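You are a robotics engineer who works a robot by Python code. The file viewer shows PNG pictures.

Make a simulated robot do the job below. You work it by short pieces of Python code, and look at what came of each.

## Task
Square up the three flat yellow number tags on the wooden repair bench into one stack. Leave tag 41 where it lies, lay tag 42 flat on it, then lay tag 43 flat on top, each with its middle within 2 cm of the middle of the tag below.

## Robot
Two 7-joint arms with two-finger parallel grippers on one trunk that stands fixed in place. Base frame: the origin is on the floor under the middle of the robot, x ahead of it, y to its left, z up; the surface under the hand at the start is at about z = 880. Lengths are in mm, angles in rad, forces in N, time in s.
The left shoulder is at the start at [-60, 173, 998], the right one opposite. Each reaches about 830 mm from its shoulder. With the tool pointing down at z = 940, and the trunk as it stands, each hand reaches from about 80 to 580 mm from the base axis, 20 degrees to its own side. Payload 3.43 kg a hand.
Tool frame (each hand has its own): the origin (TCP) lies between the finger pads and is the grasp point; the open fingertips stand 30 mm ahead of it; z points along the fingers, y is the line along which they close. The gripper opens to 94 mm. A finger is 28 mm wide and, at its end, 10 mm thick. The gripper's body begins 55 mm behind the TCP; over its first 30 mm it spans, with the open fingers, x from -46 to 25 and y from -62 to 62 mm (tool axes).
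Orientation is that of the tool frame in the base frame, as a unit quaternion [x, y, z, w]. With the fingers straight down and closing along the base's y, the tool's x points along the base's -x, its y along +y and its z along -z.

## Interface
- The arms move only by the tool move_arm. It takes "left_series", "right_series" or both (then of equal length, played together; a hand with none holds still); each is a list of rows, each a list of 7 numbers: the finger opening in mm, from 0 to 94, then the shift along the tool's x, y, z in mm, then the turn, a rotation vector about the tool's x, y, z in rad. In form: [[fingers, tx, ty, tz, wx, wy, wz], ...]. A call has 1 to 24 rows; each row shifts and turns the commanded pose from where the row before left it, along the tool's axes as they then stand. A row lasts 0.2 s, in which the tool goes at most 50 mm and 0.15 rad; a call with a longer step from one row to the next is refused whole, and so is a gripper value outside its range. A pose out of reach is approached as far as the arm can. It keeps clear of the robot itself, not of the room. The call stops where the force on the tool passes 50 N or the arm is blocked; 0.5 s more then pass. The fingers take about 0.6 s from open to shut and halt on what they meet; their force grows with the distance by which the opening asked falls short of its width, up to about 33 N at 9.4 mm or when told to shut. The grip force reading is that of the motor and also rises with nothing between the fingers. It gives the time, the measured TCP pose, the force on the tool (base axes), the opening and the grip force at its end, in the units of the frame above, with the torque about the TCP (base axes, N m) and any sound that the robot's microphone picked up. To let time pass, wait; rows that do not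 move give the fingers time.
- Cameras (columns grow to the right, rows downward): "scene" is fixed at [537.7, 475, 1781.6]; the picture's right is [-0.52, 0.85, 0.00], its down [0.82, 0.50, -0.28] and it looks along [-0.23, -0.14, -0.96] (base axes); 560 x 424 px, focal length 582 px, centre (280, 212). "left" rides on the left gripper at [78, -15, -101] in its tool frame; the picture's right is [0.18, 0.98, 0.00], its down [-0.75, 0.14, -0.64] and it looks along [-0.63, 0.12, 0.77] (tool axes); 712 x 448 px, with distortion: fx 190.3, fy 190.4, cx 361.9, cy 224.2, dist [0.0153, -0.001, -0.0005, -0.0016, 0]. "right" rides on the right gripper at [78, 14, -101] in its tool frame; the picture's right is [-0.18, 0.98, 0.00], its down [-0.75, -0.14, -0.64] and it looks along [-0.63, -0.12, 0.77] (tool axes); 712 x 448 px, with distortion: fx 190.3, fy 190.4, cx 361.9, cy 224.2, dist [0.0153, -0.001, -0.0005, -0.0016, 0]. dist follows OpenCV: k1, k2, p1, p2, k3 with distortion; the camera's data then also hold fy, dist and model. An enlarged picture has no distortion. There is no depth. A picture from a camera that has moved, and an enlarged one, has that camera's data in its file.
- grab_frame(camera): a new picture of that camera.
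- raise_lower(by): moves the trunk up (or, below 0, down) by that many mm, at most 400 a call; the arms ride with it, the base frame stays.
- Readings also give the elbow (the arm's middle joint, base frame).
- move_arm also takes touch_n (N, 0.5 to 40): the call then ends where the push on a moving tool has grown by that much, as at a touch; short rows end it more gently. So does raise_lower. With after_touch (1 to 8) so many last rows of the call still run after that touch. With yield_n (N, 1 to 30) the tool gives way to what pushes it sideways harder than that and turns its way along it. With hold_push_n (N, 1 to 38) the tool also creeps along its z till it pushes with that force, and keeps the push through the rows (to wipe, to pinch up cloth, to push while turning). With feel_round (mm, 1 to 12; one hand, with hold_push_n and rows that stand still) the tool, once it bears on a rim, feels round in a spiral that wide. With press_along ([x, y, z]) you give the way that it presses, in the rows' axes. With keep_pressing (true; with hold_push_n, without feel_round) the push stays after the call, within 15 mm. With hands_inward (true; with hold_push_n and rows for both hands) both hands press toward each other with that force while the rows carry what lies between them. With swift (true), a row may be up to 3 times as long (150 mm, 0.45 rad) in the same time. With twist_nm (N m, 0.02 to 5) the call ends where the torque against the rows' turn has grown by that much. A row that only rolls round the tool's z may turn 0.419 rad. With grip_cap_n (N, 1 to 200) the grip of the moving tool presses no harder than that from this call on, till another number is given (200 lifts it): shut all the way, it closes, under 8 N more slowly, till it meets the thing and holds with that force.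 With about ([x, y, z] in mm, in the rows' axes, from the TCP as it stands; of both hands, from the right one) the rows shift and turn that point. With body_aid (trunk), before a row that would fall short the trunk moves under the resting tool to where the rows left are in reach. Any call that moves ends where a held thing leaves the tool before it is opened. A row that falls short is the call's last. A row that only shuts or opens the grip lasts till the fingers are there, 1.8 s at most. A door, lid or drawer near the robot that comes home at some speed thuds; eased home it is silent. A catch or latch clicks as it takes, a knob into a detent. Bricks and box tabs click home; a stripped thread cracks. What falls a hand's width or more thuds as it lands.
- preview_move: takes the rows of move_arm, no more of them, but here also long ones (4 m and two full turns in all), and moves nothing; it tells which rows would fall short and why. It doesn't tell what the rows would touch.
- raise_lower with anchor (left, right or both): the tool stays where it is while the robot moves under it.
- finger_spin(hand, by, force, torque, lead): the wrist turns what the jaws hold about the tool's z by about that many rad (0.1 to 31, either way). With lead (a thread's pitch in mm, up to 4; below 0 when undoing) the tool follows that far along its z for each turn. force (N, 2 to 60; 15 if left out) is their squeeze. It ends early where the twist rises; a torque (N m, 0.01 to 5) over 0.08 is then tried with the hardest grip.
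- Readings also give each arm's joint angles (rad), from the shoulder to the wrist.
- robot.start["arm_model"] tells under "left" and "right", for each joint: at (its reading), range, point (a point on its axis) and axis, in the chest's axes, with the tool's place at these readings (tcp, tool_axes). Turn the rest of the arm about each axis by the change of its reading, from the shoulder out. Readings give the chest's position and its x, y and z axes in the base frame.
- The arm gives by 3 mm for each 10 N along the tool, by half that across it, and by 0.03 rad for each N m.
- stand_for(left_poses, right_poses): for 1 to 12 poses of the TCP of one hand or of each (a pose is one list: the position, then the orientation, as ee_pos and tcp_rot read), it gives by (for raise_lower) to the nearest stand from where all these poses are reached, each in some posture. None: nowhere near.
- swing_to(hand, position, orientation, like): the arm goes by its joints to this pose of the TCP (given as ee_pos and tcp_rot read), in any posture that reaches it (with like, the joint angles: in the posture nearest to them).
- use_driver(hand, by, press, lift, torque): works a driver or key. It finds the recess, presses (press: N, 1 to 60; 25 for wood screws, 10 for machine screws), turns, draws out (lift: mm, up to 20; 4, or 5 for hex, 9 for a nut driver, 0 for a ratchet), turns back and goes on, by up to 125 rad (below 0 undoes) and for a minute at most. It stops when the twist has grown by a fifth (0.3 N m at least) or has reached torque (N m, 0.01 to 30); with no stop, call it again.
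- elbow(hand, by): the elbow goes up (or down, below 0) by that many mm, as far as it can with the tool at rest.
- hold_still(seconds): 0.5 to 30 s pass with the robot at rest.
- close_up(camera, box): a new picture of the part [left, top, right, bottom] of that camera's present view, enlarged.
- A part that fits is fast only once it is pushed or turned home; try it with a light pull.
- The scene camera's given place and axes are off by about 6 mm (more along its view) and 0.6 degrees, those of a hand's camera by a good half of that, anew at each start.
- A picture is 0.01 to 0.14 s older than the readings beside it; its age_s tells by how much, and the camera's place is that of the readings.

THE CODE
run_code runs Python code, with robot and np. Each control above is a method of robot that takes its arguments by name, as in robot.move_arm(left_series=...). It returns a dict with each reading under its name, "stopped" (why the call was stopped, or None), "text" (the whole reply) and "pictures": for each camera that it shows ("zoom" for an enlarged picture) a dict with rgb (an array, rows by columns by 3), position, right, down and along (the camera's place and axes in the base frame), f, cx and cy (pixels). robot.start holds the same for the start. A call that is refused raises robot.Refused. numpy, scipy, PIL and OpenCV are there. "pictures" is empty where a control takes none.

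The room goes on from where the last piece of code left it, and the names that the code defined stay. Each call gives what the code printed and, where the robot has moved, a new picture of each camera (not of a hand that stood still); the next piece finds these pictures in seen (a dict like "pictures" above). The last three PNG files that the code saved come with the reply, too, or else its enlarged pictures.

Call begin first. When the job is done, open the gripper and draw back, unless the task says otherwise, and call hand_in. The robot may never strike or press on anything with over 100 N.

Request:
begin()

```text
The code runs in /workdir/runs/start0.
time_s: 0.0
left_ee_pos: [292.0, 350.0, 1141.1]
left_tcp_rot: [0.0, 1.0, 0.0, 0.0]
left_wrist_force: [0.0, 0.6, -0.6]
left_wrist_torque: [0.01, -0.03, 0.02]
left_finger_gap: 94.1
left_gripper_force: 0.1
left_joint angles: [0.187, -0.051, 0.079, 1.367, -0.323, 1.628, -0.185]
left_elbow: [7.2, 283.8, 1295.9]
right_ee_pos: [362.3, 26.8, 1092.4]
right_tcp_rot: [-0.001, 1.0, 0.0, 0.0]
right_wrist_force: [-0.5, -0.2, 0.6]
right_wrist_torque: [0.02, 0.02, -0.02]
right_finger_gap: 94.2
right_gripper_force: 0.0
right_joint angles: [-0.702, 0.503, -0.014, 1.182, -0.356, 1.567, 0.686]
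right_elbow: [124.2, -154.1, 1264.9]
trunk travel left (down, up): [-275.0, 60.0]
chest position: [-89.0, -0.5, 1001.7]
chest axes: [[0.9891, 0.0, -0.1472], [0.0, 1.0, 0.0], [0.1472, 0.0, 0.9891]]
at 0 s; pictures: scene, right, left
```

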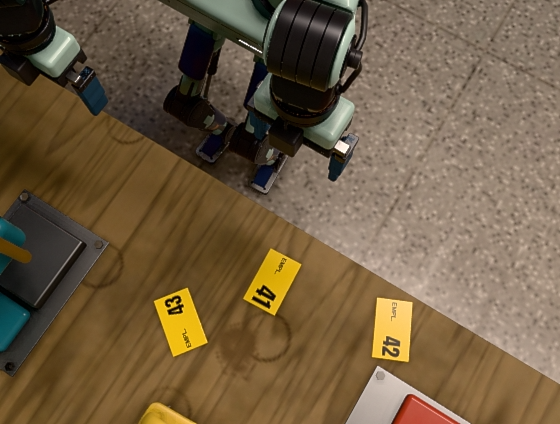

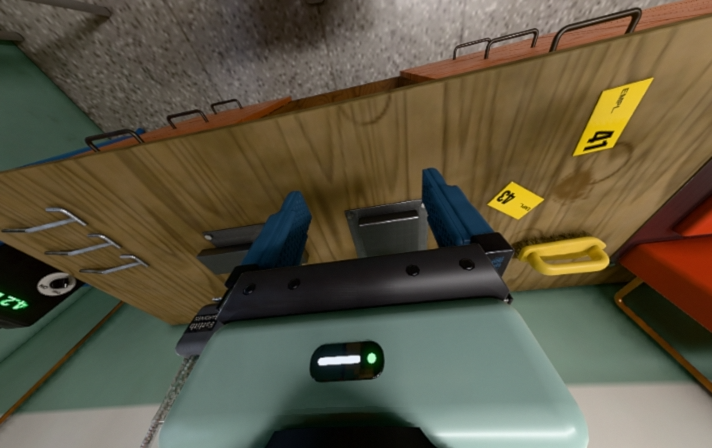

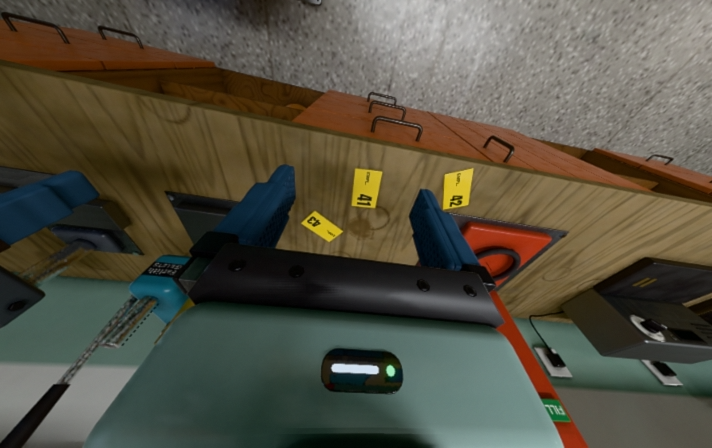

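```python
import numpy as np, cv2
from PIL import Image
print(robot.start.keys())
for k,v in robot.start['pictures'].items():
    print(k,{a:(b if a!='rgb' else b.shape) for a,b in v.items()})
print(robot.start['arm_model'])
r=robot.close_up(camera='scene',box=[130,220,450,424])
print(r['text'])
z=r['pictures']
for k,v in z.items():
    print(k,{a:(b if a!='rgb' else b.shape) for a,b in v.items()})
```

```text
dict_keys(['stopped', 'text', 'time_s', 'left_ee_pos', 'left_tcp_rot', 'left_wrist_force', 'left_wrist_torque', 'left_finger_gap', 'left_gripper_force', 'left_joint angles', 'left_elbow', 'right_ee_pos', 'right_tcp_rot', 'right_wrist_force', 'right_wrist_torque', 'right_finger_gap', 'right_gripper_force', 'right_joint angles', 'right_elbow', 'trunk travel left (down, up)', 'chest position', 'chest axes', 'pictures', 'arm_model'])
scene {'position': array([ 537.7,  475. , 1781.6]), 'right': array([-0.5224,  0.8527,  0.    ]), 'down': array([ 0.8198,  0.5022, -0.2752]), 'along': array([-0.2347, -0.1438, -0.9614]), 'f': 582.5, 'cx': 280.0, 'cy': 212.0, 'age_s': 0.044, 'rgb': (424, 560, 3)}
right {'position': array([ 284.7,   41.1, 1191.6]), 'right': array([1.856e-01, 9.826e-01, 1.000e-04]), 'down': array([ 0.7535, -0.1424,  0.6418]), 'along': array([ 0.6308, -0.1191, -0.7668]), 'f': 190.3, 'cx': 361.9, 'cy': 224.2, 'fy': 190.4, 'dist': array([ 0.0153, -0.001 , -0.0005, -0.0016,  0.    ]), 'model': 'radial', 'age_s': 0.043, 'rgb': (448, 712, 3)}
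left {'position': array([ 214.2,  336.6, 1242.5]), 'right': array([-1.834e-01,  9.830e-01, -2.000e-04]), 'down': array([0.7534, 0.1407, 0.6423]), 'along': array([ 0.6314,  0.1177, -0.7664]), 'f': 190.3, 'cx': 361.9, 'cy': 224.2, 'fy': 190.4, 'dist': array([ 0.0153, -0.001 , -0.0005, -0.0016,  0.    ]), 'model': 'radial', 'age_s': 0.024, 'rgb': (448, 712, 3)}
{'left': {'at': [0.18675, -0.05061, 0.07837, 1.36607, -0.32358, 1.62857, -0.18553], 'range': [[-2.25147, 2.25147], [-1.46608, 2.05949], [-2.56563, 2.56563], [0.03491, 2.56563], [-2.86234, 2.86234], [-2.00713, 2.00713], [-3.00197, 3.00197]], 'point': [[30.0, 119.2, -148.5], [30.0, 173.4, 0.0], [25.2, 205.7, 91.1], [49.2, 285.2, 303.9], [131.9, 313.5, 355.7], [326.6, 350.8, 396.5], [336.9, 350.8, 327.3]], 'axis': [[0.0, 0.3429, 0.9394], [-0.1857, 0.923, -0.3369], [0.0498, -0.3336, -0.9414], [-0.1084, 0.9352, -0.3372], [-0.962, -0.1842, -0.2015], [-0.1824, 0.9828, -0.0272], [-0.1473, 0.0001, 0.9891]], 'slides': [False, False, False, False, False, False, False], 'tcp': [356.8, 350.7, 193.7], 'tool_axes': [[-0.9891, 0.0, -0.1473], [0.0, 1.0, -0.0001], [0.1473, -0.0001, -0.9891]]}, 'right': {'at': [-0.70215, 0.50265, -0.01326, 1.18106, -0.35692, 1.56731, 0.68539], 'range': [[-2.25147, 2.25147], [-1.46608, 2.05949], [-2.56563, 2.56563], [0.03491, 2.56563], [-2.86234, 2.86234], [-2.00713, 2.00713], [-3.00197, 3.00197]], 'point': [[30.0, -119.2, -148.5], [30.0, -173.4, 0.0], [65.6, -174.2, 89.9], [172.6, -151.7, 290.5], [248.5, -101.0, 335.1], [403.6, 27.0, 357.6], [414.0, 27.1, 288.4]], 'axis': [[0.0, 0.3429, -0.9394], [-0.6459, 0.7171, 0.2618], [0.3678, -0.0082, 0.9299], [-0.637, 0.7263, 0.2583], [0.7665, 0.6326, 0.1111], [-0.6257, 0.7745, -0.0932], [0.1477, 0.0003, -0.9891]], 'slides': [False, False, False, False, False, False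, False], 'tcp': [433.9, 27.1, 154.9], 'tool_axes': [[-0.9891, 0.0005, -0.1477], [0.0005, 1.0, 0.0004], [0.1477, 0.0003, -0.9891]]}}
1.75 times; it has an f, cx and cy of its own
zoom {'position': array([ 537.7,  475. , 1781.6]), 'right': array([-0.5224,  0.8527,  0.    ]), 'down': array([ 0.8198,  0.5022, -0.2752]), 'along': array([-0.2347, -0.1438, -0.9614]), 'f': 1019.3, 'cx': 262.5, 'cy': 53.0, 'age_s': 0.044, 'rgb': (424, 560, 3)}
at 0 s; pictures: 002_zoom.png
```

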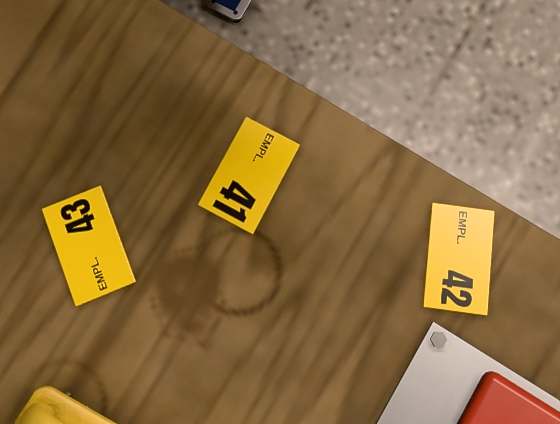

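```python
from scipy.spatial.transform import Rotation as Rot
np.set_printoptions(precision=1,suppress=True,linewidth=150)
def ray(p,u,v):
    if 'dist' in p and p.get('dist') is not None and np.any(p['dist']):
        K=np.array([[p['f'],0,p['cx']],[0,p.get('fy',p['f']),p['cy']],[0,0,1]])
        x,y=cv2.undistortPoints(np.array([[[u,v]]],float),K,np.array(p['dist'],float))[0,0]
    else:
        x=(u-p['cx'])/p['f']; y=(v-p['cy'])/p.get('fy',p['f'])
    d=np.array(p['along'])+x*np.array(p['right'])+y*np.array(p['down'])
    return np.array(p['position'],float),d/np.linalg.norm(d)
def onz(p,u,v,z=880):
    o,d=ray(p,u,v); return o+d*(z-o[2])/d[2]
def proj(p,P):
    q=np.array(P,float)-p['position']
    c=np.array([q@p['right'],q@p['down'],q@p['along']])
    K=np.array([[p['f'],0,p['cx']],[0,p.get('fy',p['f']),p['cy']],[0,0,1]])
    dist=np.array(p.get('dist',np.zeros(5)),float)
    return cv2.projectPoints(c[None],np.zeros(3),np.zeros(3),K,dist)[0][0,0]
def ymask(rgb):
    h=cv2.cvtColor(rgb,cv2.COLOR_RGB2HSV)
    return ((h[...,0]>17)&(h[...,0]<35)&(h[...,1]>140)&(h[...,2]>165)).astype(np.uint8)
def quads(p,minarea=150):
    m=ymask(p['rgb'])
    cs,_=cv2.findContours(m,cv2.RETR_EXTERNAL,cv2.CHAIN_APPROX_NONE)
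    out=[]
    for c in cs:
        hull=cv2.convexHull(c)
        if cv2.contourArea(hull)<minarea: continue
        out.append(hull[:,0,:].astype(float))
    return out
def tagrects(p,z=880,minarea=150):
    res=[]
    for h in quads(p,minarea):
        P=np.array([onz(p,u,v,z)[:2] for u,v in h],np.float32)
        (cx,cy),(w,l),a=cv2.minAreaRect(P)
        if w>l: w,l=l,w; a=a
        else: a=a+90
        a=(a+90)%180-90
        res.append((round(cx,1),round(cy,1),round(l,1),round(w,1),round(a,1)))
    return res
S0=robot.start['pictures']
Z0=z['zoom']
for nm,p in [('zoom',Z0),('scene',S0['scene']),('left',S0['left']),('right',S0['right'])]:
    print(nm,tagrects(p))
print('edge scene',onz(Z0,162,0),onz(Z0,559,232), onz(S0['scene'],20,70), onz(S0['scene'],559,377))
print('edge left',onz(S0['left'],10,62),onz(S0['left'],300,126),onz(S0['left'],600,183))
print('edge right',onz(S0['right'],10,172),onz(S0['right'],400,87),onz(S0['right'],700,15))
r=robot.close_up(camera='left',box=[290,130,500,260])
ZL=r['pictures']['zoom']; print(tagrects(ZL))
r=robot.close_up(camera='right',box=[470,50,712,240])
ZR=r['pictures']['zoom']; print(tagrects(ZR))
r=robot.close_up(camera='scene',box=[345,290,445,375])
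```

```text
zoom [(662.8, 363.5, 75.0, 28.5, -58.5), (386.6, 582.9, 89.4, 55.1, 23.9), (545.5, 301.1, 90.3, 55.2, 53.7), (419.3, 388.4, 90.1, 55.1, 3.5)]
scene [(663.2, 362.4, 75.1, 27.7, -58.5), (388.1, 583.2, 86.3, 55.2, 24.0), (545.4, 300.7, 90.5, 55.5, 53.7), (419.2, 388.0, 90.2, 55.2, 3.5)]
left [(540.5, 295.6, 86.9, 52.5, 54.1), (381.0, 575.6, 88.9, 54.1, 23.8), (414.7, 382.4, 88.0, 52.9, 4.2)]
right [(740.8, 476.8, 232.1, 130.2, 41.1), (540.5, 294.5, 89.1, 54.5, 53.5), (416.4, 380.1, 88.8, 54.0, 3.4)]
edge scene [322.7 233.2 880. ] [321.  646.8 880. ] [ 334.7 -177.1  880. ] [318.5 827.9 880. ]
edge left [ 311.  -148.8  880. ] [315.1 246.8 880. ] [312.9 858.1 880. ]
edge right [ 320.2 -564.7  880. ] [317.6  86.5 880. ] [318.2 411.3 880. ]
[(541.3, 296.3, 89.3, 54.4, 54.1), (381.9, 576.6, 89.9, 54.9, 24.1), (415.6, 382.6, 89.5, 54.4, 3.7)]
[(541.0, 294.7, 88.1, 54.0, 54.0), (416.8, 380.4, 88.6, 53.4, 3.4)]
at 0 s; pictures: 003_zoom.png, 004_zoom.png, 005_zoom.png
```

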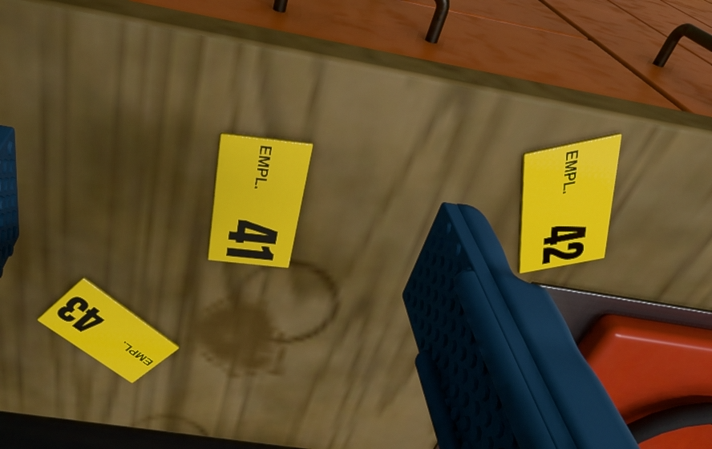

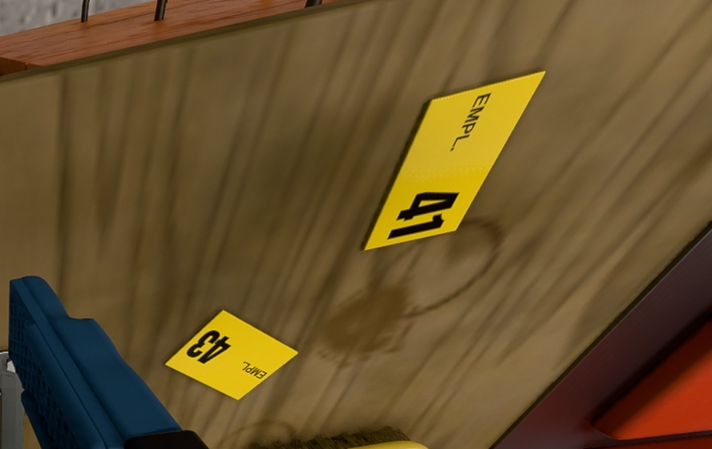

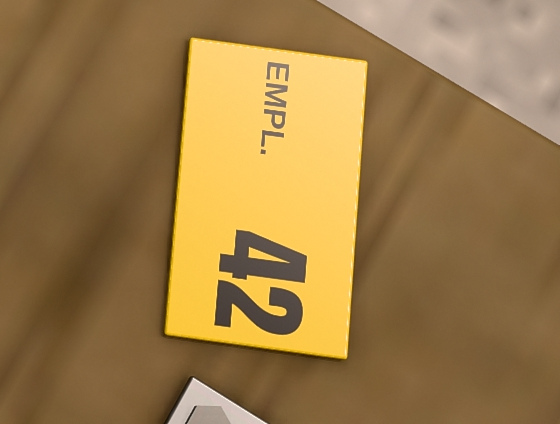

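```python
def Rdown(yaw_deg):
    # tool down, tool y rotated by yaw from base y
    return Rot.from_euler('z',yaw_deg,degrees=True)*Rot.from_quat([0,1,0,0])
def pose(p,R): return list(map(float,p))+list(map(float,R.as_quat()))
for nm,p,y in [('42',(382,577,910),24),('41',(416,382,910),4),('43',(541,296,910),54),('43b',(541,296,910),54-180)]:
    r=robot.stand_for(left_poses=[pose(p,Rdown(y))]); print(nm,r['text'])
r=robot.stand_for(right_poses=[pose((541,296,910),Rdown(54))]); print('43 right',r['text'])
r=robot.stand_for(left_poses=[pose((382,577,910),Rdown(24)),pose((416,382,910),Rdown(4)),pose((541,296,910),Rdown(54))]); print(r['text'])
r=robot.close_up(camera='scene',box=[300,110,390,195])
r=robot.close_up(camera='left',box=[0,140,150,270])
r=robot.close_up(camera='left',box=[200,140,350,260])
```

```text
42 by: None
41 by: 0.0
43 by: None
43b by: None
43 right by: None
by: None
at 0 s; pictures: scene, 012_zoom.png, 013_zoom.png, 014_zoom.png
```

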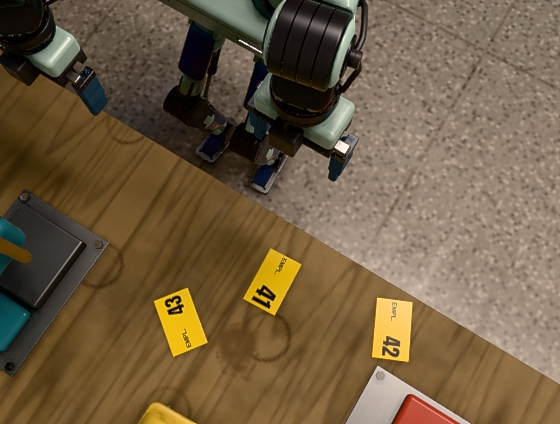

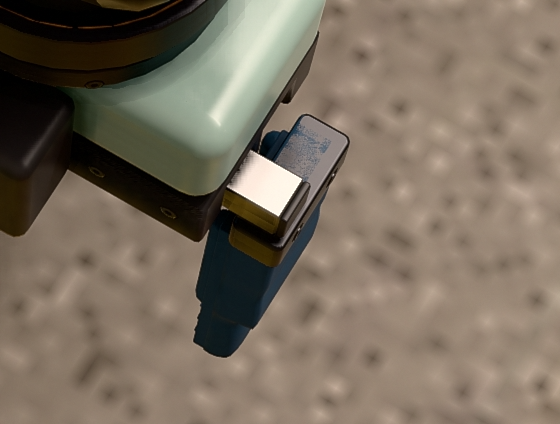

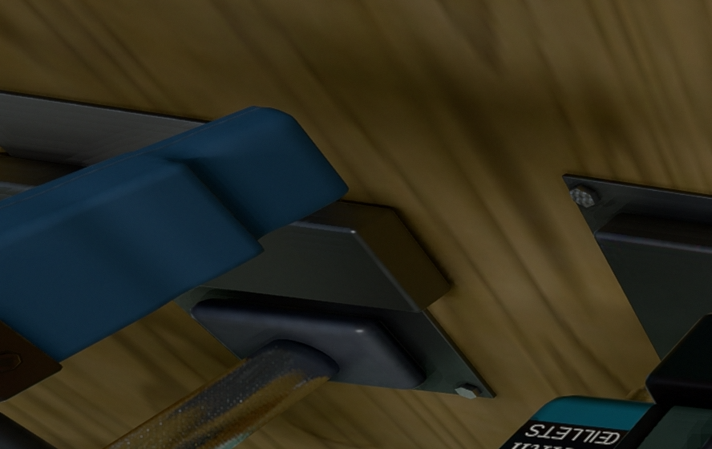

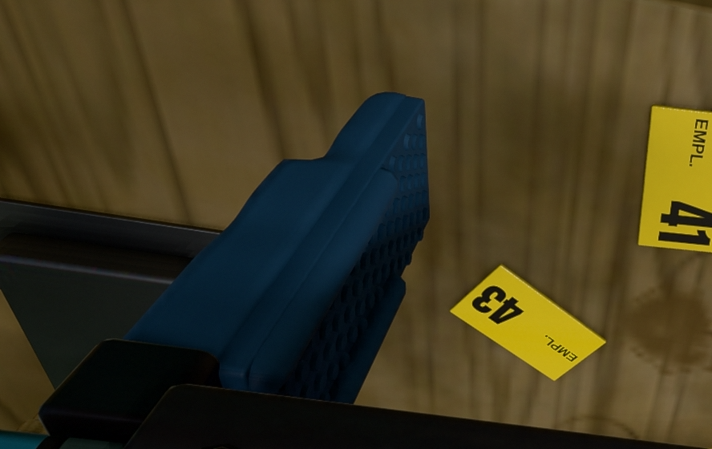

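```python
def Rtilt(yaw,tilt):
    # fingers lean forward (toward the yaw direction) by tilt, about the closing axis
    return Rot.from_euler('z',yaw,degrees=True)*Rot.from_euler('y',-tilt,degrees=True)*Rot.from_quat([0,1,0,0])
print(Rtilt(0,20).as_matrix())
for nm,c,y in [('42',(382,577),24),('43',(541,296),54),('43',(541,296),12)]:
    for t in [5,10,15,20,30,40]:
        R=Rtilt(y,t); p=np.array([c[0],c[1],880])-30*R.as_matrix()[:,2]
        r=robot.stand_for(left_poses=[pose(p,R)]); print(nm,y,t,r['text'])
for c in [(370,560),(370,540),(370,520),(370,500),(520,296),(500,296),(480,296)]:
    r=robot.stand_for(left_poses=[pose((c[0],c[1],910),Rdown(20))]); print(c,r['text'])
```

```text
[[-0.9  0.   0.3]
 [ 0.   1.   0. ]
 [-0.3  0.  -0.9]]
42 24 5 by: 0.0
42 24 10 by: 0.0
42 24 15 by: 0.0
42 24 20 by: 0.0
42 24 30 by: 0.0
42 24 40 by: 0.0
43 54 5 by: None
43 54 10 by: None
43 54 15 by: 0.0
43 54 20 by: 0.0
43 54 30 by: 0.0
43 54 40 by: 0.0
43 12 5 by: None
43 12 10 by: 0.0
43 12 15 by: 0.0
43 12 20 by: 0.0
43 12 30 by: 0.0
43 12 40 by: 0.0
(370, 560) by: 0.0
(370, 540) by: 0.0
(370, 520) by: 0.0
(370, 500) by: 0.0
(520, 296) by: None
(500, 296) by: 0.0
(480, 296) by: 0.0
at 0 s; pictures: scene
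```

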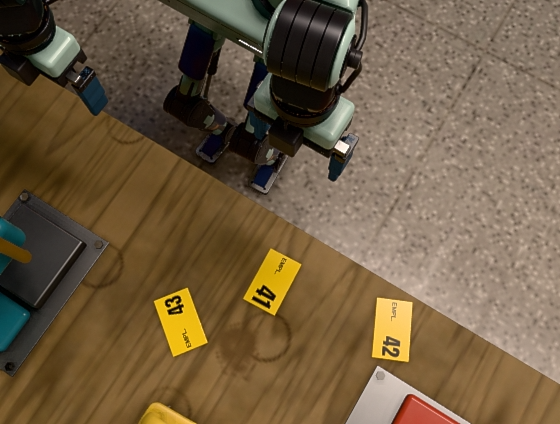

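```python
np.set_printoptions(precision=2,suppress=True,linewidth=150)
class St: pass
st=St(); st.last=robot.start
st.cmd={h:(np.array(robot.start[h+'_ee_pos'],float),Rot.from_quat(robot.start[h+'_tcp_rot'])) for h in ('left','right')}
st.g={'left':94.,'right':94.}
def meas(h='left',r=None):
    r=r or st.last
    return np.array(r[h+'_ee_pos'],float),Rot.from_quat(r[h+'_tcp_rot'])
def mkrows(p0,R0,p1,R1,g,step=35,rstep=0.11,n=None):
    p1=np.array(p1,float)
    rv=(R0.inv()*R1).as_rotvec()
    if n is None: n=max(1,int(np.ceil(max(np.linalg.norm(p1-p0)/step,np.linalg.norm(rv)/rstep))))
    rows=[];R=R0
    for i in range(n):
        d=R.inv().apply((p1-p0)/n)
        rows.append([float(g)]+list(map(float,d))+list(map(float,rv/n)))
        R=R*Rot.from_rotvec(rv/n)
    return rows
def show(r,h='left'):
    p,R=meas(h,r); M=R.as_matrix()
    print('t',r['time_s'],'stop',r['stopped'],'p',p,'z',M[:,2].round(3).tolist(),'y',M[:,1].round(3).tolist(),'F',r[h+'_wrist_force'],'T',r[h+'_wrist_torque'],'gap',r[h+'_finger_gap'],'gf',r[h+'_gripper_force'])
def go(p1,R1=None,g=None,h='left',step=35,rstep=0.11,n=None,quiet=False,frm='meas',**kw):
    p0,R0=meas(h) if frm=='meas' else st.cmd[h]
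    if R1 is None: R1=st.cmd[h][1]
    if g is None: g=st.g[h]
    rows=mkrows(p0,R0,p1,R1,g,step,rstep,n)
    for i in range(0,len(rows),24):
        r=robot.move_arm(**{h+'_series':rows[i:i+24]},**kw); st.last=r
        if r['stopped']: break
    st.g[h]=g
    st.cmd[h]=(np.array(p1,float),R1) if not r['stopped'] else meas(h)
    if not quiet: show(r,h)
    return r
def prev(p1,R1,h='left',g=60):
    p0,R0=meas(h)
    rows=mkrows(p0,R0,p1,R1,g,50,0.15)
    r=robot.preview_move(**{h+'_series':rows[:24]}); print(r['text'])
    return r
prev((260,450,1130),Rtilt(15,25))
r=go((260,450,1130),Rtilt(15,25))
print(r['text'])
```

```text
every row is in reach
t 1.6 stop None p [ 260.8  451.7 1130.5] z [0.407, 0.111, -0.907] y [-0.26, 0.966, 0.001] F [-0.2, -0.4, -0.3] T [-0.03, 0.04, 0.01] gap 94.1 gf 0.1
time_s: 1.6
left_ee_pos: [260.8, 451.7, 1130.5]
left_tcp_rot: [-0.128, 0.968, 0.029, 0.214]
left_wrist_force: [-0.2, -0.4, -0.3]
left_wrist_torque: [-0.03, 0.04, 0.01]
left_finger_gap: 94.1
left_gripper_force: 0.1
left_joint angles: [0.295, -0.307, -0.18, 1.658, -0.169, 1.07, -0.295]
left_elbow: [-80.3, 272.0, 1304.7]
right_ee_pos: [362.2, 26.8, 1092.5]
right_tcp_rot: [-0.001, 1.0, 0.0, 0.0]
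right_wrist_force: [0.9, -0.1, -0.1]
right_wrist_torque: [-0.02, 0.02, -0.03]
right_finger_gap: 94.2
right_gripper_force: 0.0
right_joint angles: [-0.702, 0.503, -0.014, 1.182, -0.356, 1.567, 0.686]
right_elbow: [124.2, -154.1, 1264.9]
left joints allow a turn about the tool's z of: [3.316, -4.189]
trunk travel left (down, up): [-275.0, 60.0]
chest position: [-89.0, -0.5, 1001.7]
chest axes: [[0.9891, 0.0, -0.1471], [0.0, 1.0, 0.0], [0.1471, 0.0, 0.9891]]
at 2 s; pictures: scene, left
```

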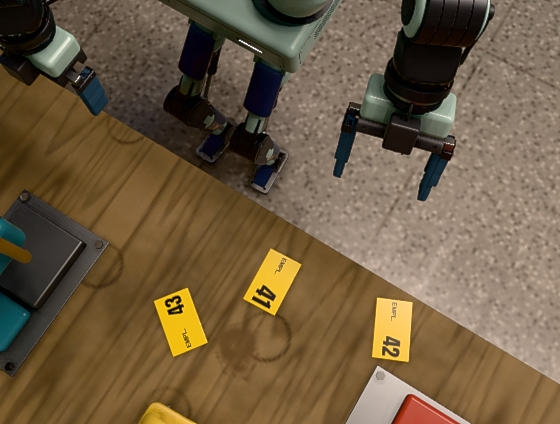

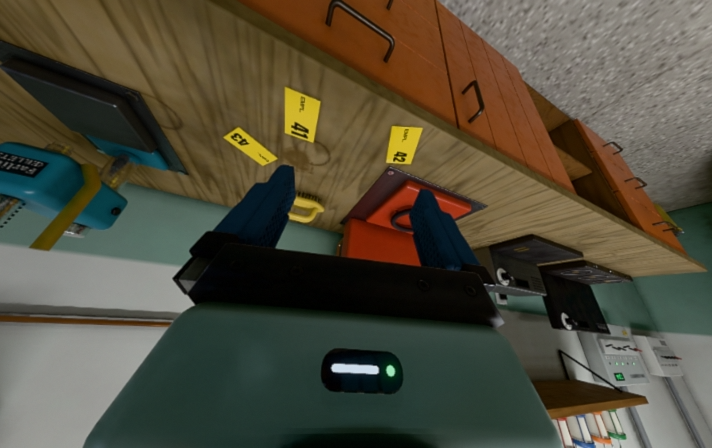

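```python
r=go((270,470,1100),Rtilt(-35,25))
```

```text
t 3.5 stop None p [ 270.2  468.8 1100.4] z [0.347, -0.244, -0.906] y [0.573, 0.82, -0.002] F [-0.2, 0.6, -0.1] T [0.01, 0.01, -0.01] gap 94.1 gf 0.1
at 4 s; pictures: scene, left
```

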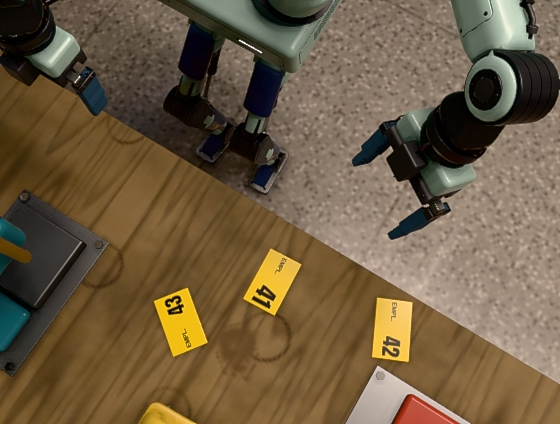

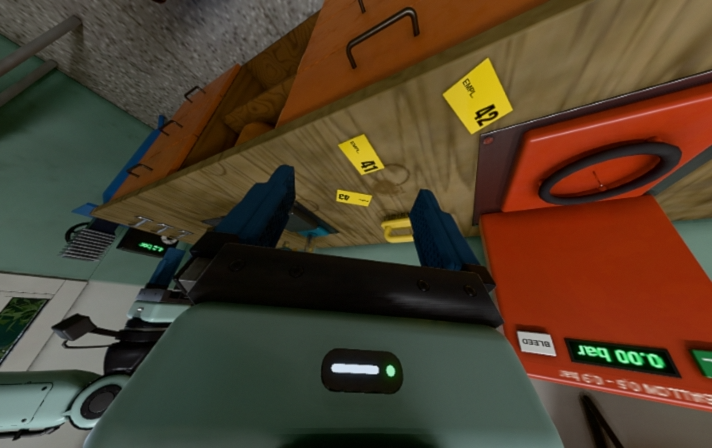

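```python
def tri(obs):
    A=np.zeros((3,3));b=np.zeros(3)
    for p,u,v in obs:
        o,d=ray(p,u,v); M=np.eye(3)-np.outer(d,d); A+=M;b+=M@o
    X=np.linalg.solve(A,b)
    return X,[float(np.linalg.norm(np.cross(X-ray(p,u,v)[0],ray(p,u,v)[1]))) for p,u,v in obs]
L2=seen['left']
# camera in tool frame
p,R=meas()
camT={k:R.inv().apply(L2[k]) for k in ('right','down','along')}; camT['position']=R.inv().apply(L2['position']-p)
print(camT)
def camat(p,R):
    d=dict(L2)
    for k in ('right','down','along'): d[k]=R.apply(camT[k])
    d['position']=np.array(p)+R.apply(camT['position']); return d
L1=camat([260.8,451.7,1130.5],Rot.from_quat([-0.128, 0.968, 0.029, 0.214]))
print('head corner',tri([(L1,349,219),(L2,480,215)]))
print('green button',tri([(S0['left'],553,408),(L2,708,362)]))
print('plate corners',onz(L2,480,134),onz(L1,390,167),onz(L1,487,205),onz(L1,341,222))
print(tagrects(L2))
```

```text
{'right': array([ 0.18,  0.98, -0.  ]), 'down': array([-0.75,  0.14, -0.64]), 'along': array([-0.63,  0.12,  0.77]), 'position': array([  78.76,  -15.19, -101.24])}
head corner (array([752.32, 604.43, 871.33]), [2.415181952030146, 2.415181952030445])
green button (array([ 680.1 ,  824.65, 1177.88]), [1.2043158217160705, 1.204315821715974])
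plate corners [437.21 582.59 880.  ] [442.91 585.58 880.  ] [438.75 905.88 880.  ] [781.23 583.98 880.  ]
[(537.5, 297.3, 89.4, 53.8, 54.1), (412.9, 382.5, 89.3, 54.8, 3.9), (379.8, 576.3, 90.0, 55.0, 24.3)]
at 4 s; pictures: none, as the robot has not moved
```

```python
prev((345,560,975),Rtilt(24,5))
r=go((300,520,1030),Rtilt(24,10),g=74)
r=go((345,560,965),Rtilt(24,5),g=74)
print(r['left_joint angles'],r['chest position'])
print(tagrects(r['pictures']['left']))
```

```text
every row is in reach
t 6.1 stop None p [ 298.4  519.6 1030.7] z [0.161, 0.077, -0.984] y [-0.405, 0.914, 0.005] F [0.0, 0.0, 1.0] T [0.03, 0.0, 0.0] gap 74.1 gf 0.1
t 7.2 stop None p [346.2 560.  961.4] z [0.078, 0.025, -0.997] y [-0.403, 0.915, -0.009] F [0.1, 1.2, 0.7] T [0.01, 0.02, 0.0] gap 74.1 gf 0.0
[0.332, 0.463, -0.564, 1.061, 0.157, 1.251, -0.433] [-89.2, -0.7, 1001.7]
Traceback (most recent call last):
  File "code8", line 6, in <module>
    print(tagrects(r['pictures']['left']))
                   ~~~~~~~~~~~~~^^^^^^^^
KeyError: 'left'
at 7 s; pictures: scene, left
```

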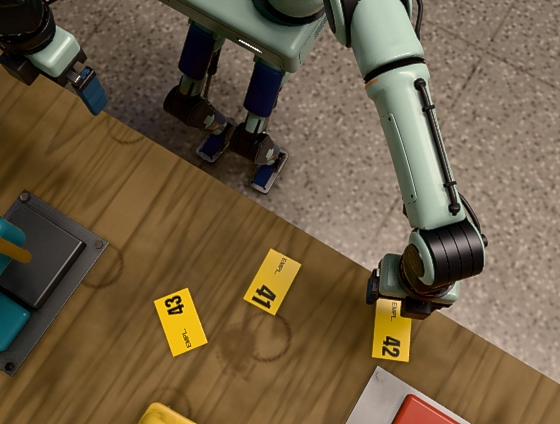

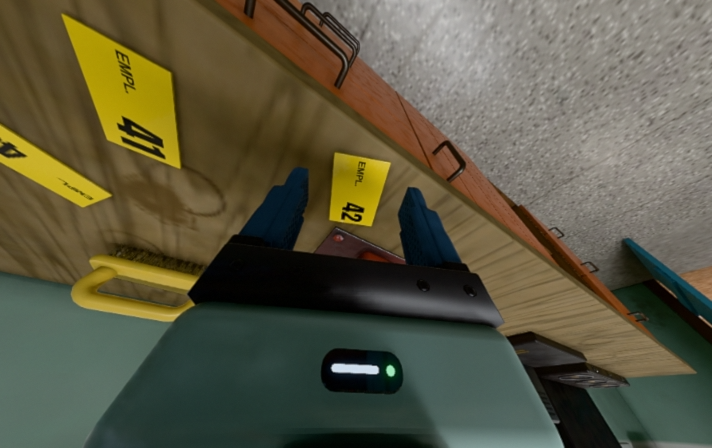

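```python
r=robot.hold_still(seconds=0.5); st.last=r; show(r)
L3=robot.grab_frame(camera='left')['pictures']['left']
print(tagrects(L3))
z1=robot.close_up(camera='left',box=[305,135,425,210])['pictures']['zoom']
z2=robot.close_up(camera='left',box=[270,130,460,250])['pictures']['zoom']
z3=robot.close_up(camera='left',box=[50,0,200,95])['pictures']['zoom']
```

```text
t 7.7 stop None p [346.3 559.9 961.6] z [0.08, 0.025, -0.996] y [-0.403, 0.915, -0.009] F [-0.1, 0.2, -0.2] T [0.0, -0.03, 0.01] gap 74.1 gf 0.1
[(968.6, 327.7, 198.8, 92.6, -82.2), (749.8, 365.3, 143.5, 51.3, -85.5), (383.5, 575.1, 89.5, 54.0, 23.7), (546.3, 300.2, 77.9, 54.8, 54.3), (417.8, 381.3, 88.9, 54.4, 3.9)]
at 8 s; pictures: scene, 053_zoom.png, 054_zoom.png, 055_zoom.png
```

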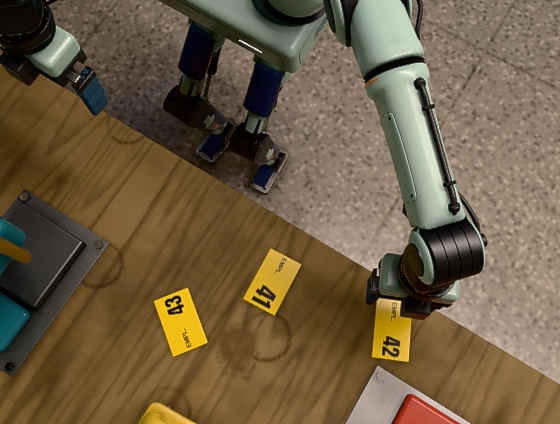

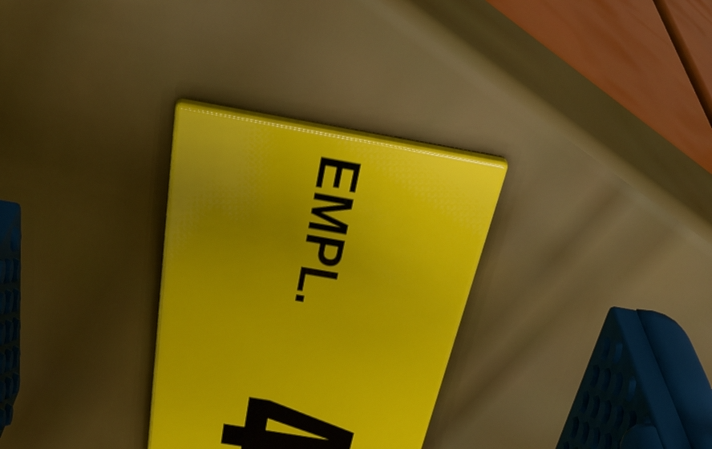

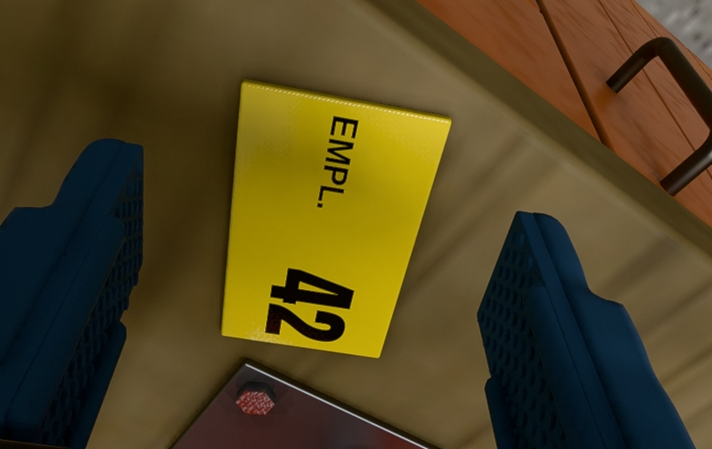

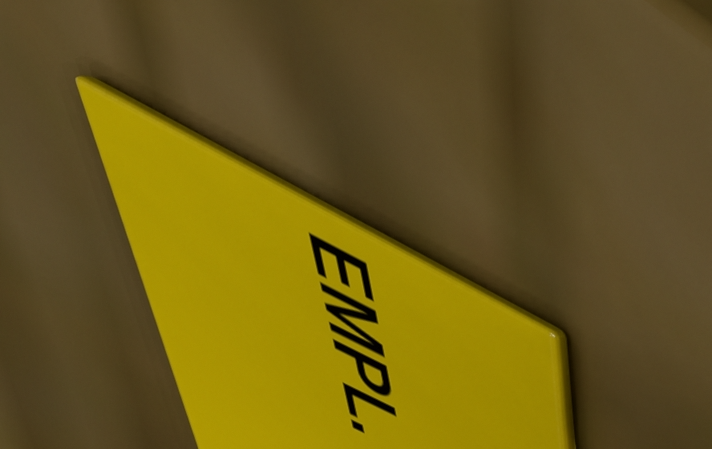

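```python
c42=np.array([382,575.5]); a42=23.8; u42=np.array([np.cos(np.radians(a42)),np.sin(np.radians(a42))])
for off in (0,8,14,20):
    for t in (0,2):
        c=c42-off*u42; R=Rtilt(a42,t); p=np.array([c[0],c[1],880])-30*R.as_matrix()[:,2]
        print(off,t,p,end=' '); prev(p,R)
```

```text
0 0 [382.  575.5 910. ] every row is in reach
0 2 [381.04 575.08 909.98] every row is in reach
8 0 [374.68 572.27 910.  ] every row is in reach
8 2 [373.72 571.85 909.98] every row is in reach
14 0 [369.19 569.85 910.  ] every row is in reach
14 2 [368.23 569.43 909.98] every row is in reach
20 0 [363.7  567.43 910.  ] every row is in reach
20 2 [362.74 567.01 909.98] every row is in reach
at 8 s; pictures: scene
```

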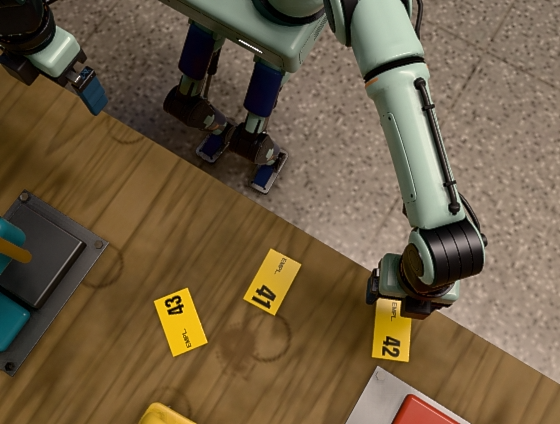

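```python
c=c42-7*u42
tgt=np.array([c[0],c[1],927.]); Rg=Rdown(a42)
r=go(tgt,Rg,g=70,step=15,rstep=0.04)
r=go(tgt,Rg,g=70,n=2)
print(r['left_joint angles'])
L4=robot.grab_frame(camera='left')['pictures']['left']
print(tagrects(L4,882))
z2=robot.close_up(camera='left',box=[270,110,460,230])['pictures']['zoom']
print(tagrects(z2,882))
```

```text
t 9.0 stop None p [374.2 571.5 927.5] z [-0.003, 0.005, -1.0] y [-0.405, 0.914, 0.006] F [0.2, 0.0, 0.4] T [0.01, 0.04, 0.01] gap 70.1 gf 0.1
t 9.7 stop None p [377.  574.4 928.5] z [0.002, 0.0, -1.0] y [-0.405, 0.914, -0.0] F [-0.2, -0.4, 0.2] T [-0.04, -0.02, -0.04] gap 70.1 gf 0.0
[0.452, 0.716, -0.531, 0.682, 0.213, 1.449, -0.403]
[(1033.8, 318.3, 295.0, 121.5, -62.7), (757.8, 371.8, 179.4, 48.2, -86.8), (562.2, 334.4, 55.6, 19.1, -15.1), (359.8, 565.4, 54.0, 40.1, -65.5), (416.2, 382.6, 88.3, 53.5, 3.8)]
[(406.3, 605.1, 20.8, 19.8, 24.4), (360.4, 565.8, 54.4, 41.6, -65.8)]
at 10 s; pictures: scene, left, 069_zoom.png
```

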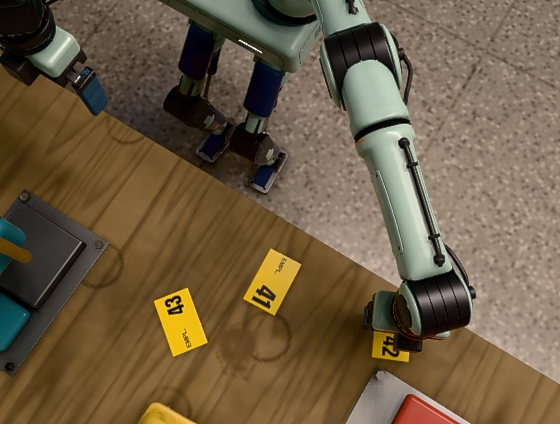

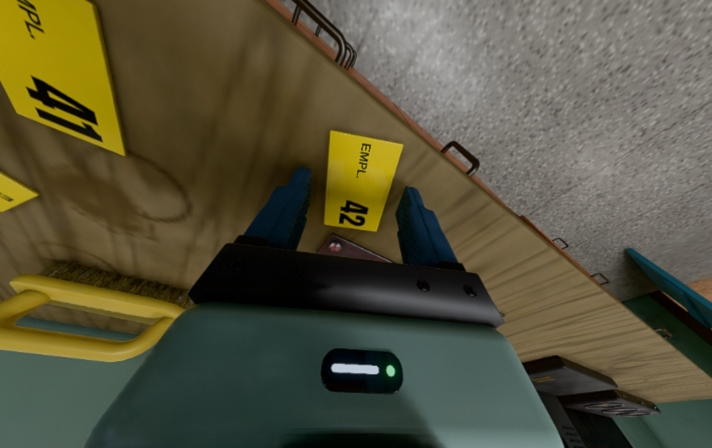

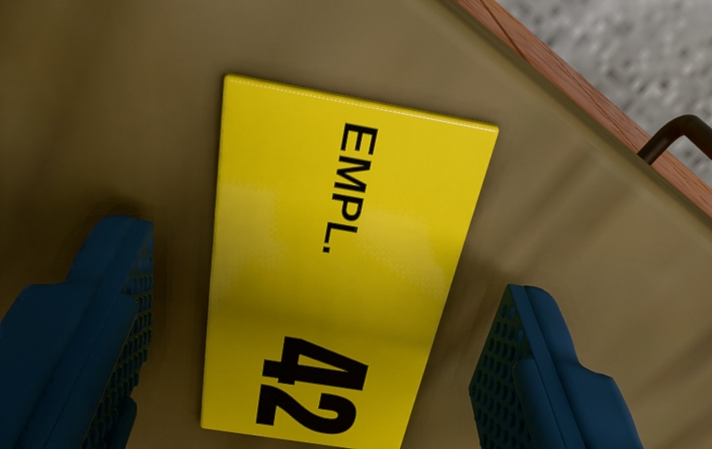

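```python
p,R=meas()
for uv in [(224,78),(498,131),(201,428)]:
    P=onz(z2,*uv,z=882); print(P,R.inv().apply(P-p))
for uv in [(153,222),(508,284)]:
    P=onz(z2,*uv,z=p[2]-30); print('tip',P,R.inv().apply(P-p))
```

```text
[353.35 532.5  882.  ] [ 38.68 -28.71  46.44]
[331.03 582.34 882.  ] [38.9  25.91 46.41]
[434.3  569.14 882.  ] [-50.16 -28.01  46.61]
tip [379.05 533.29 898.5 ] [ 14.84 -38.4   29.99]
tip [350.16 598.91 898.5 ] [14.66 33.29 29.96]
at 10 s; pictures: none, as the robot has not moved
```

```python
def mv(rows,h='left',**kw):
    r=robot.move_arm(**{h+'_series':[list(map(float,x)) for x in rows]},**kw); st.last=r; st.g[h]=rows[-1][0]; st.cmd[h]=meas(h); show(r,h); return r
r=mv([[70,0,0.8,5,0,0,0],[70,0,0,5,0,0,0]])
r=mv([[70,0,0,1,0,0,0]]*14,touch_n=3)
print(r['text'])
r=robot.hold_still(seconds=0.6); st.last=r; show(r)
z2=robot.close_up(camera='left',box=[270,110,460,230])['pictures']['zoom']
```

```text
t 10.4 stop None p [375.6 574.4 916.8] z [0.002, 0.0, -1.0] y [-0.403, 0.915, -0.0] F [-0.2, -0.3, 0.2] T [-0.01, -0.04, 0.0] gap 70.1 gf 0.0
t 13.2 stop stopped in row 11 (left hand): the force on the tool changed by as much as was asked; the commanded pose now lies on the row's line, as far along as the tool got p [376.8 573.6 909.4] z [0.002, 0.0, -1.0] y [-0.403, 0.915, -0.0] F [0.2, 0.3, 0.3] T [0.0, -0.04, -0.03] gap 70.1 gf 0.2
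time_s: 13.2
left_ee_pos: [376.8, 573.6, 909.4]
left_tcp_rot: [-0.206, 0.979, 0.0, 0.001]
left_wrist_force: [0.2, 0.3, 0.3]
left_wrist_torque: [0.0, -0.04, -0.03]
left_finger_gap: 70.1
left_gripper_force: 0.2
left_joint angles: [0.449, 0.721, -0.527, 0.733, 0.211, 1.393, -0.408]
left_elbow: [171.7, 361.8, 1133.2]
right_ee_pos: [362.2, 26.7, 1092.4]
right_tcp_rot: [-0.001, 1.0, 0.0, 0.0]
right_wrist_force: [-0.1, -0.8, -0.9]
right_wrist_torque: [0.02, -0.03, -0.02]
right_finger_gap: 94.2
right_gripper_force: 0.0
right_joint angles: [-0.702, 0.503, -0.014, 1.182, -0.356, 1.567, 0.686]
right_elbow: [124.2, -154.1, 1264.9]
left joints allow a turn about the tool's z of: [2.793, -3.665]
trunk travel left (down, up): [-275.0, 60.0]
chest position: [-89.0, -0.6, 1001.7]
chest axes: [[0.9891, 0.0, -0.1471], [0.0, 1.0, 0.0001], [0.1471, -0.0001, 0.9891]]
stopped in row 11 (left hand): the force on the tool changed by as much as was asked; the commanded pose now lies on the row's line, as far along as the tool got
t 13.8 stop None p [376.7 573.6 909.4] z [0.002, 0.0, -1.0] y [-0.403, 0.915, -0.0] F [-0.6, 0.3, -0.1] T [0.03, -0.03, -0.01] gap 70.1 gf 0.0
at 14 s; pictures: scene, left, 074_zoom.png
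```

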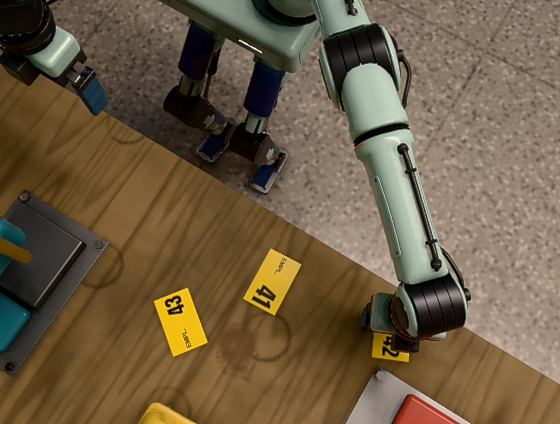

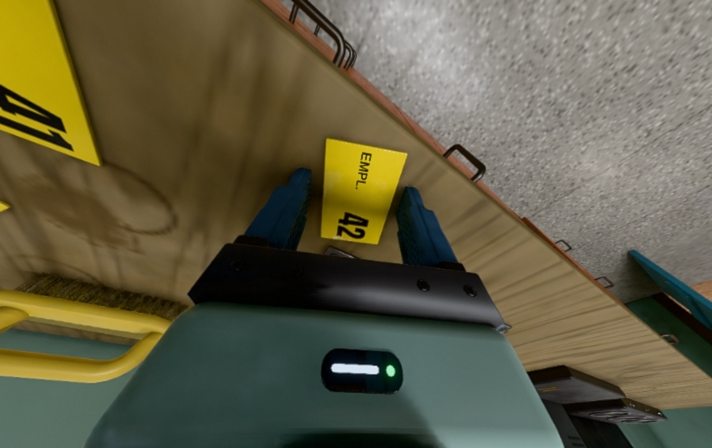

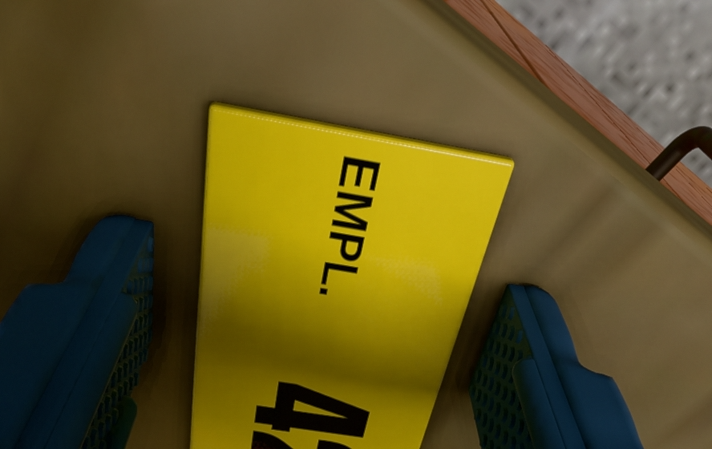

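```python
r=mv([[70,0,0,0,0,0,0]]*3,hold_push_n=2)
r=mv([[62,0,0,0,0,0,0]]*3+[[40,0,0,0,0,0,0]]*6,hold_push_n=2,grip_cap_n=12)
print(r['text'])
z2=robot.close_up(camera='left',box=[270,110,460,230])['pictures']['zoom']
```

```text
t 14.5 stop None p [376.7 573.6 909.3] z [0.002, 0.0, -1.0] y [-0.403, 0.915, -0.0] F [0.8, -0.4, 3.9] T [0.11, 0.11, 0.02] gap 70.0 gf 0.0
t 17.7 stop None p [376.4 573.2 909.3] z [0.002, 0.0, -1.0] y [-0.405, 0.914, -0.0] F [0.4, 0.9, 2.8] T [-0.01, -0.04, 0.0] gap 54.4 gf 10.2
time_s: 17.7
left_ee_pos: [376.4, 573.2, 909.3]
left_tcp_rot: [-0.207, 0.978, 0.0, 0.001]
left_wrist_force: [0.4, 0.9, 2.8]
left_mean force: [0.49, 0.36, 2.12]
left_wrist_torque: [-0.01, -0.04, 0.0]
left_finger_gap: 54.4
left_gripper_force: 10.2
left_joint angles: [0.447, 0.719, -0.527, 0.74, 0.209, 1.389, -0.407]
left_elbow: [167.1, 359.5, 1133.1]
right_ee_pos: [362.2, 26.7, 1092.4]
right_tcp_rot: [-0.001, 1.0, 0.0, 0.0]
right_wrist_force: [-0.7, 0.2, -0.4]
right_mean force: [-0.08, -0.19, -0.1]
right_wrist_torque: [-0.03, -0.01, 0.0]
right_finger_gap: 94.2
right_gripper_force: 0.1
right_joint angles: [-0.702, 0.503, -0.014, 1.182, -0.356, 1.567, 0.686]
right_elbow: [124.2, -154.1, 1264.9]
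left joints allow a turn about the tool's z of: [2.793, -3.665]
trunk travel left (down, up): [-275.0, 60.0]
chest position: [-89.0, -0.6, 1001.7]
chest axes: [[0.9891, 0.0, -0.1471], [0.0, 1.0, 0.0001], [0.1471, -0.0001, 0.9891]]
at 18 s; pictures: scene, left, 078_zoom.png
```

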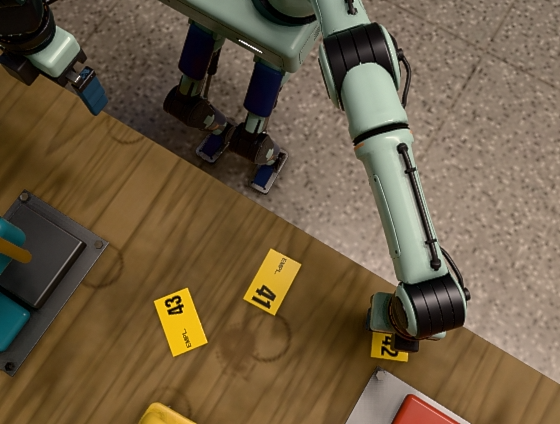

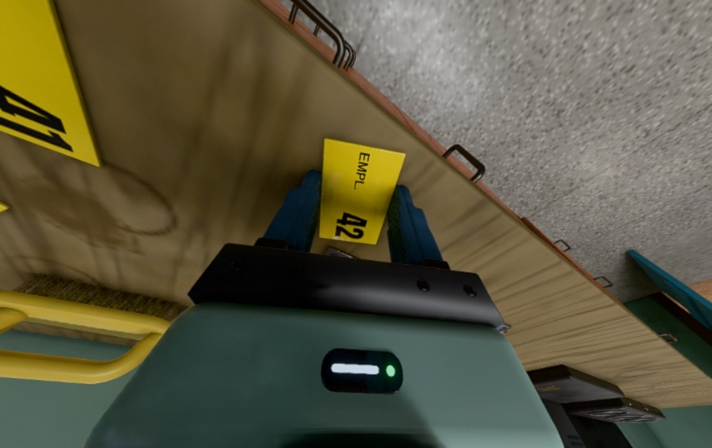

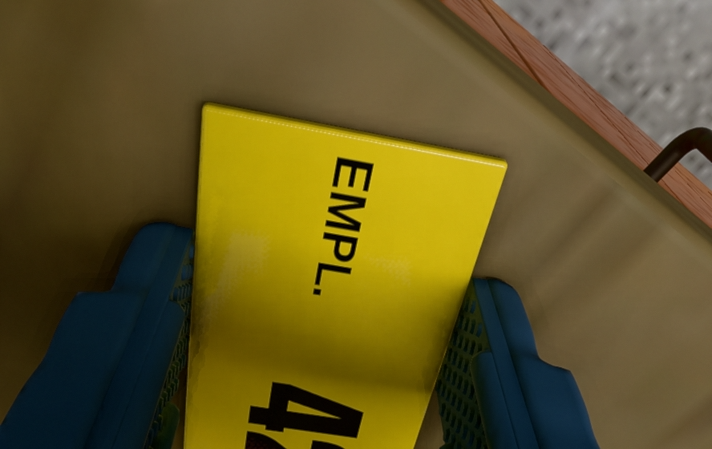

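```python
zg=z2
r=mv([[40,0,0,-1,0,0,0],[40,0,0,-2,0,0,0],[40,0,0,-3,0,0,0],[40,0,0,-3,0,0,0],[40,0,0,-3,0,0,0]])
r=robot.hold_still(seconds=1); st.last=r; show(r)
z2=robot.close_up(camera='left',box=[270,110,460,230])['pictures']['zoom']
```

```text
t 19.1 stop None p [377.4 575.2 921.8] z [0.002, 0.0, -1.0] y [-0.405, 0.914, -0.0] F [0.5, 0.1, -0.4] T [-0.03, -0.05, -0.04] gap 54.4 gf 10.3
t 20.1 stop None p [377.4 575.2 921.3] z [0.002, 0.0, -1.0] y [-0.405, 0.914, -0.0] F [0.1, -0.6, 0.3] T [-0.01, 0.0, 0.02] gap 54.4 gf 10.3
at 20 s; pictures: scene, left, 082_zoom.png
```

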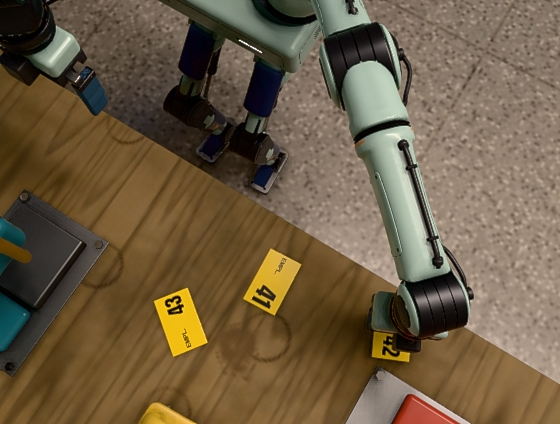

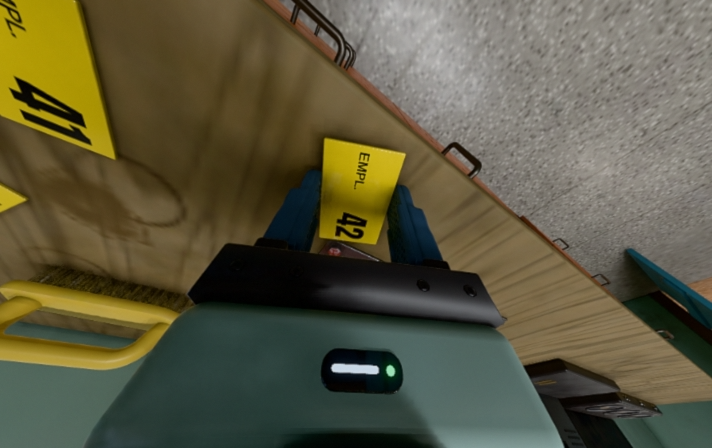

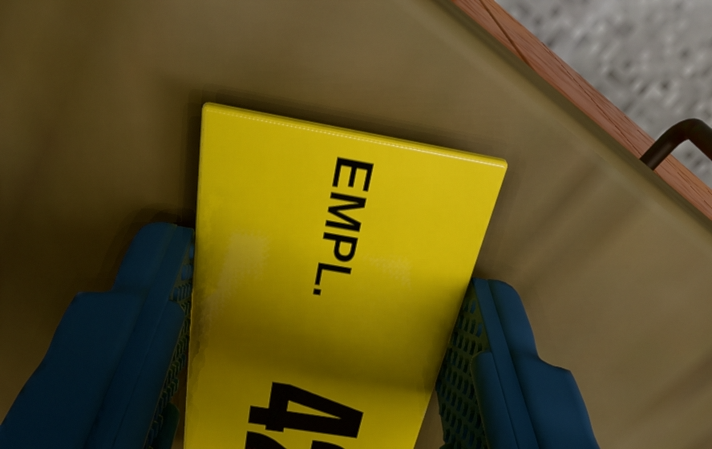

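```python
r=go((377,573,930),Rdown(a42),g=40,step=5)
r=go((409,460,930),Rdown(3.8),g=40,step=12,rstep=0.04)
L5=robot.grab_frame(camera='left')['pictures']['left']
z3=robot.close_up(camera='left',box=[170,80,440,260])['pictures']['zoom']
```

```text
t 20.9 stop None p [376.6 573.1 931.5] z [0.002, 0.0, -1.0] y [-0.403, 0.915, -0.0] F [0.9, 0.2, -0.2] T [-0.02, 0.01, -0.04] gap 54.4 gf 9.9
t 23.3 stop None p [407.6 459.9 928.2] z [-0.002, 0.002, -1.0] y [-0.066, 0.998, 0.002] F [-0.5, 0.6, -0.4] T [0.03, 0.0, 0.02] gap 54.4 gf 9.7
at 23 s; pictures: scene, left, 087_zoom.png
```

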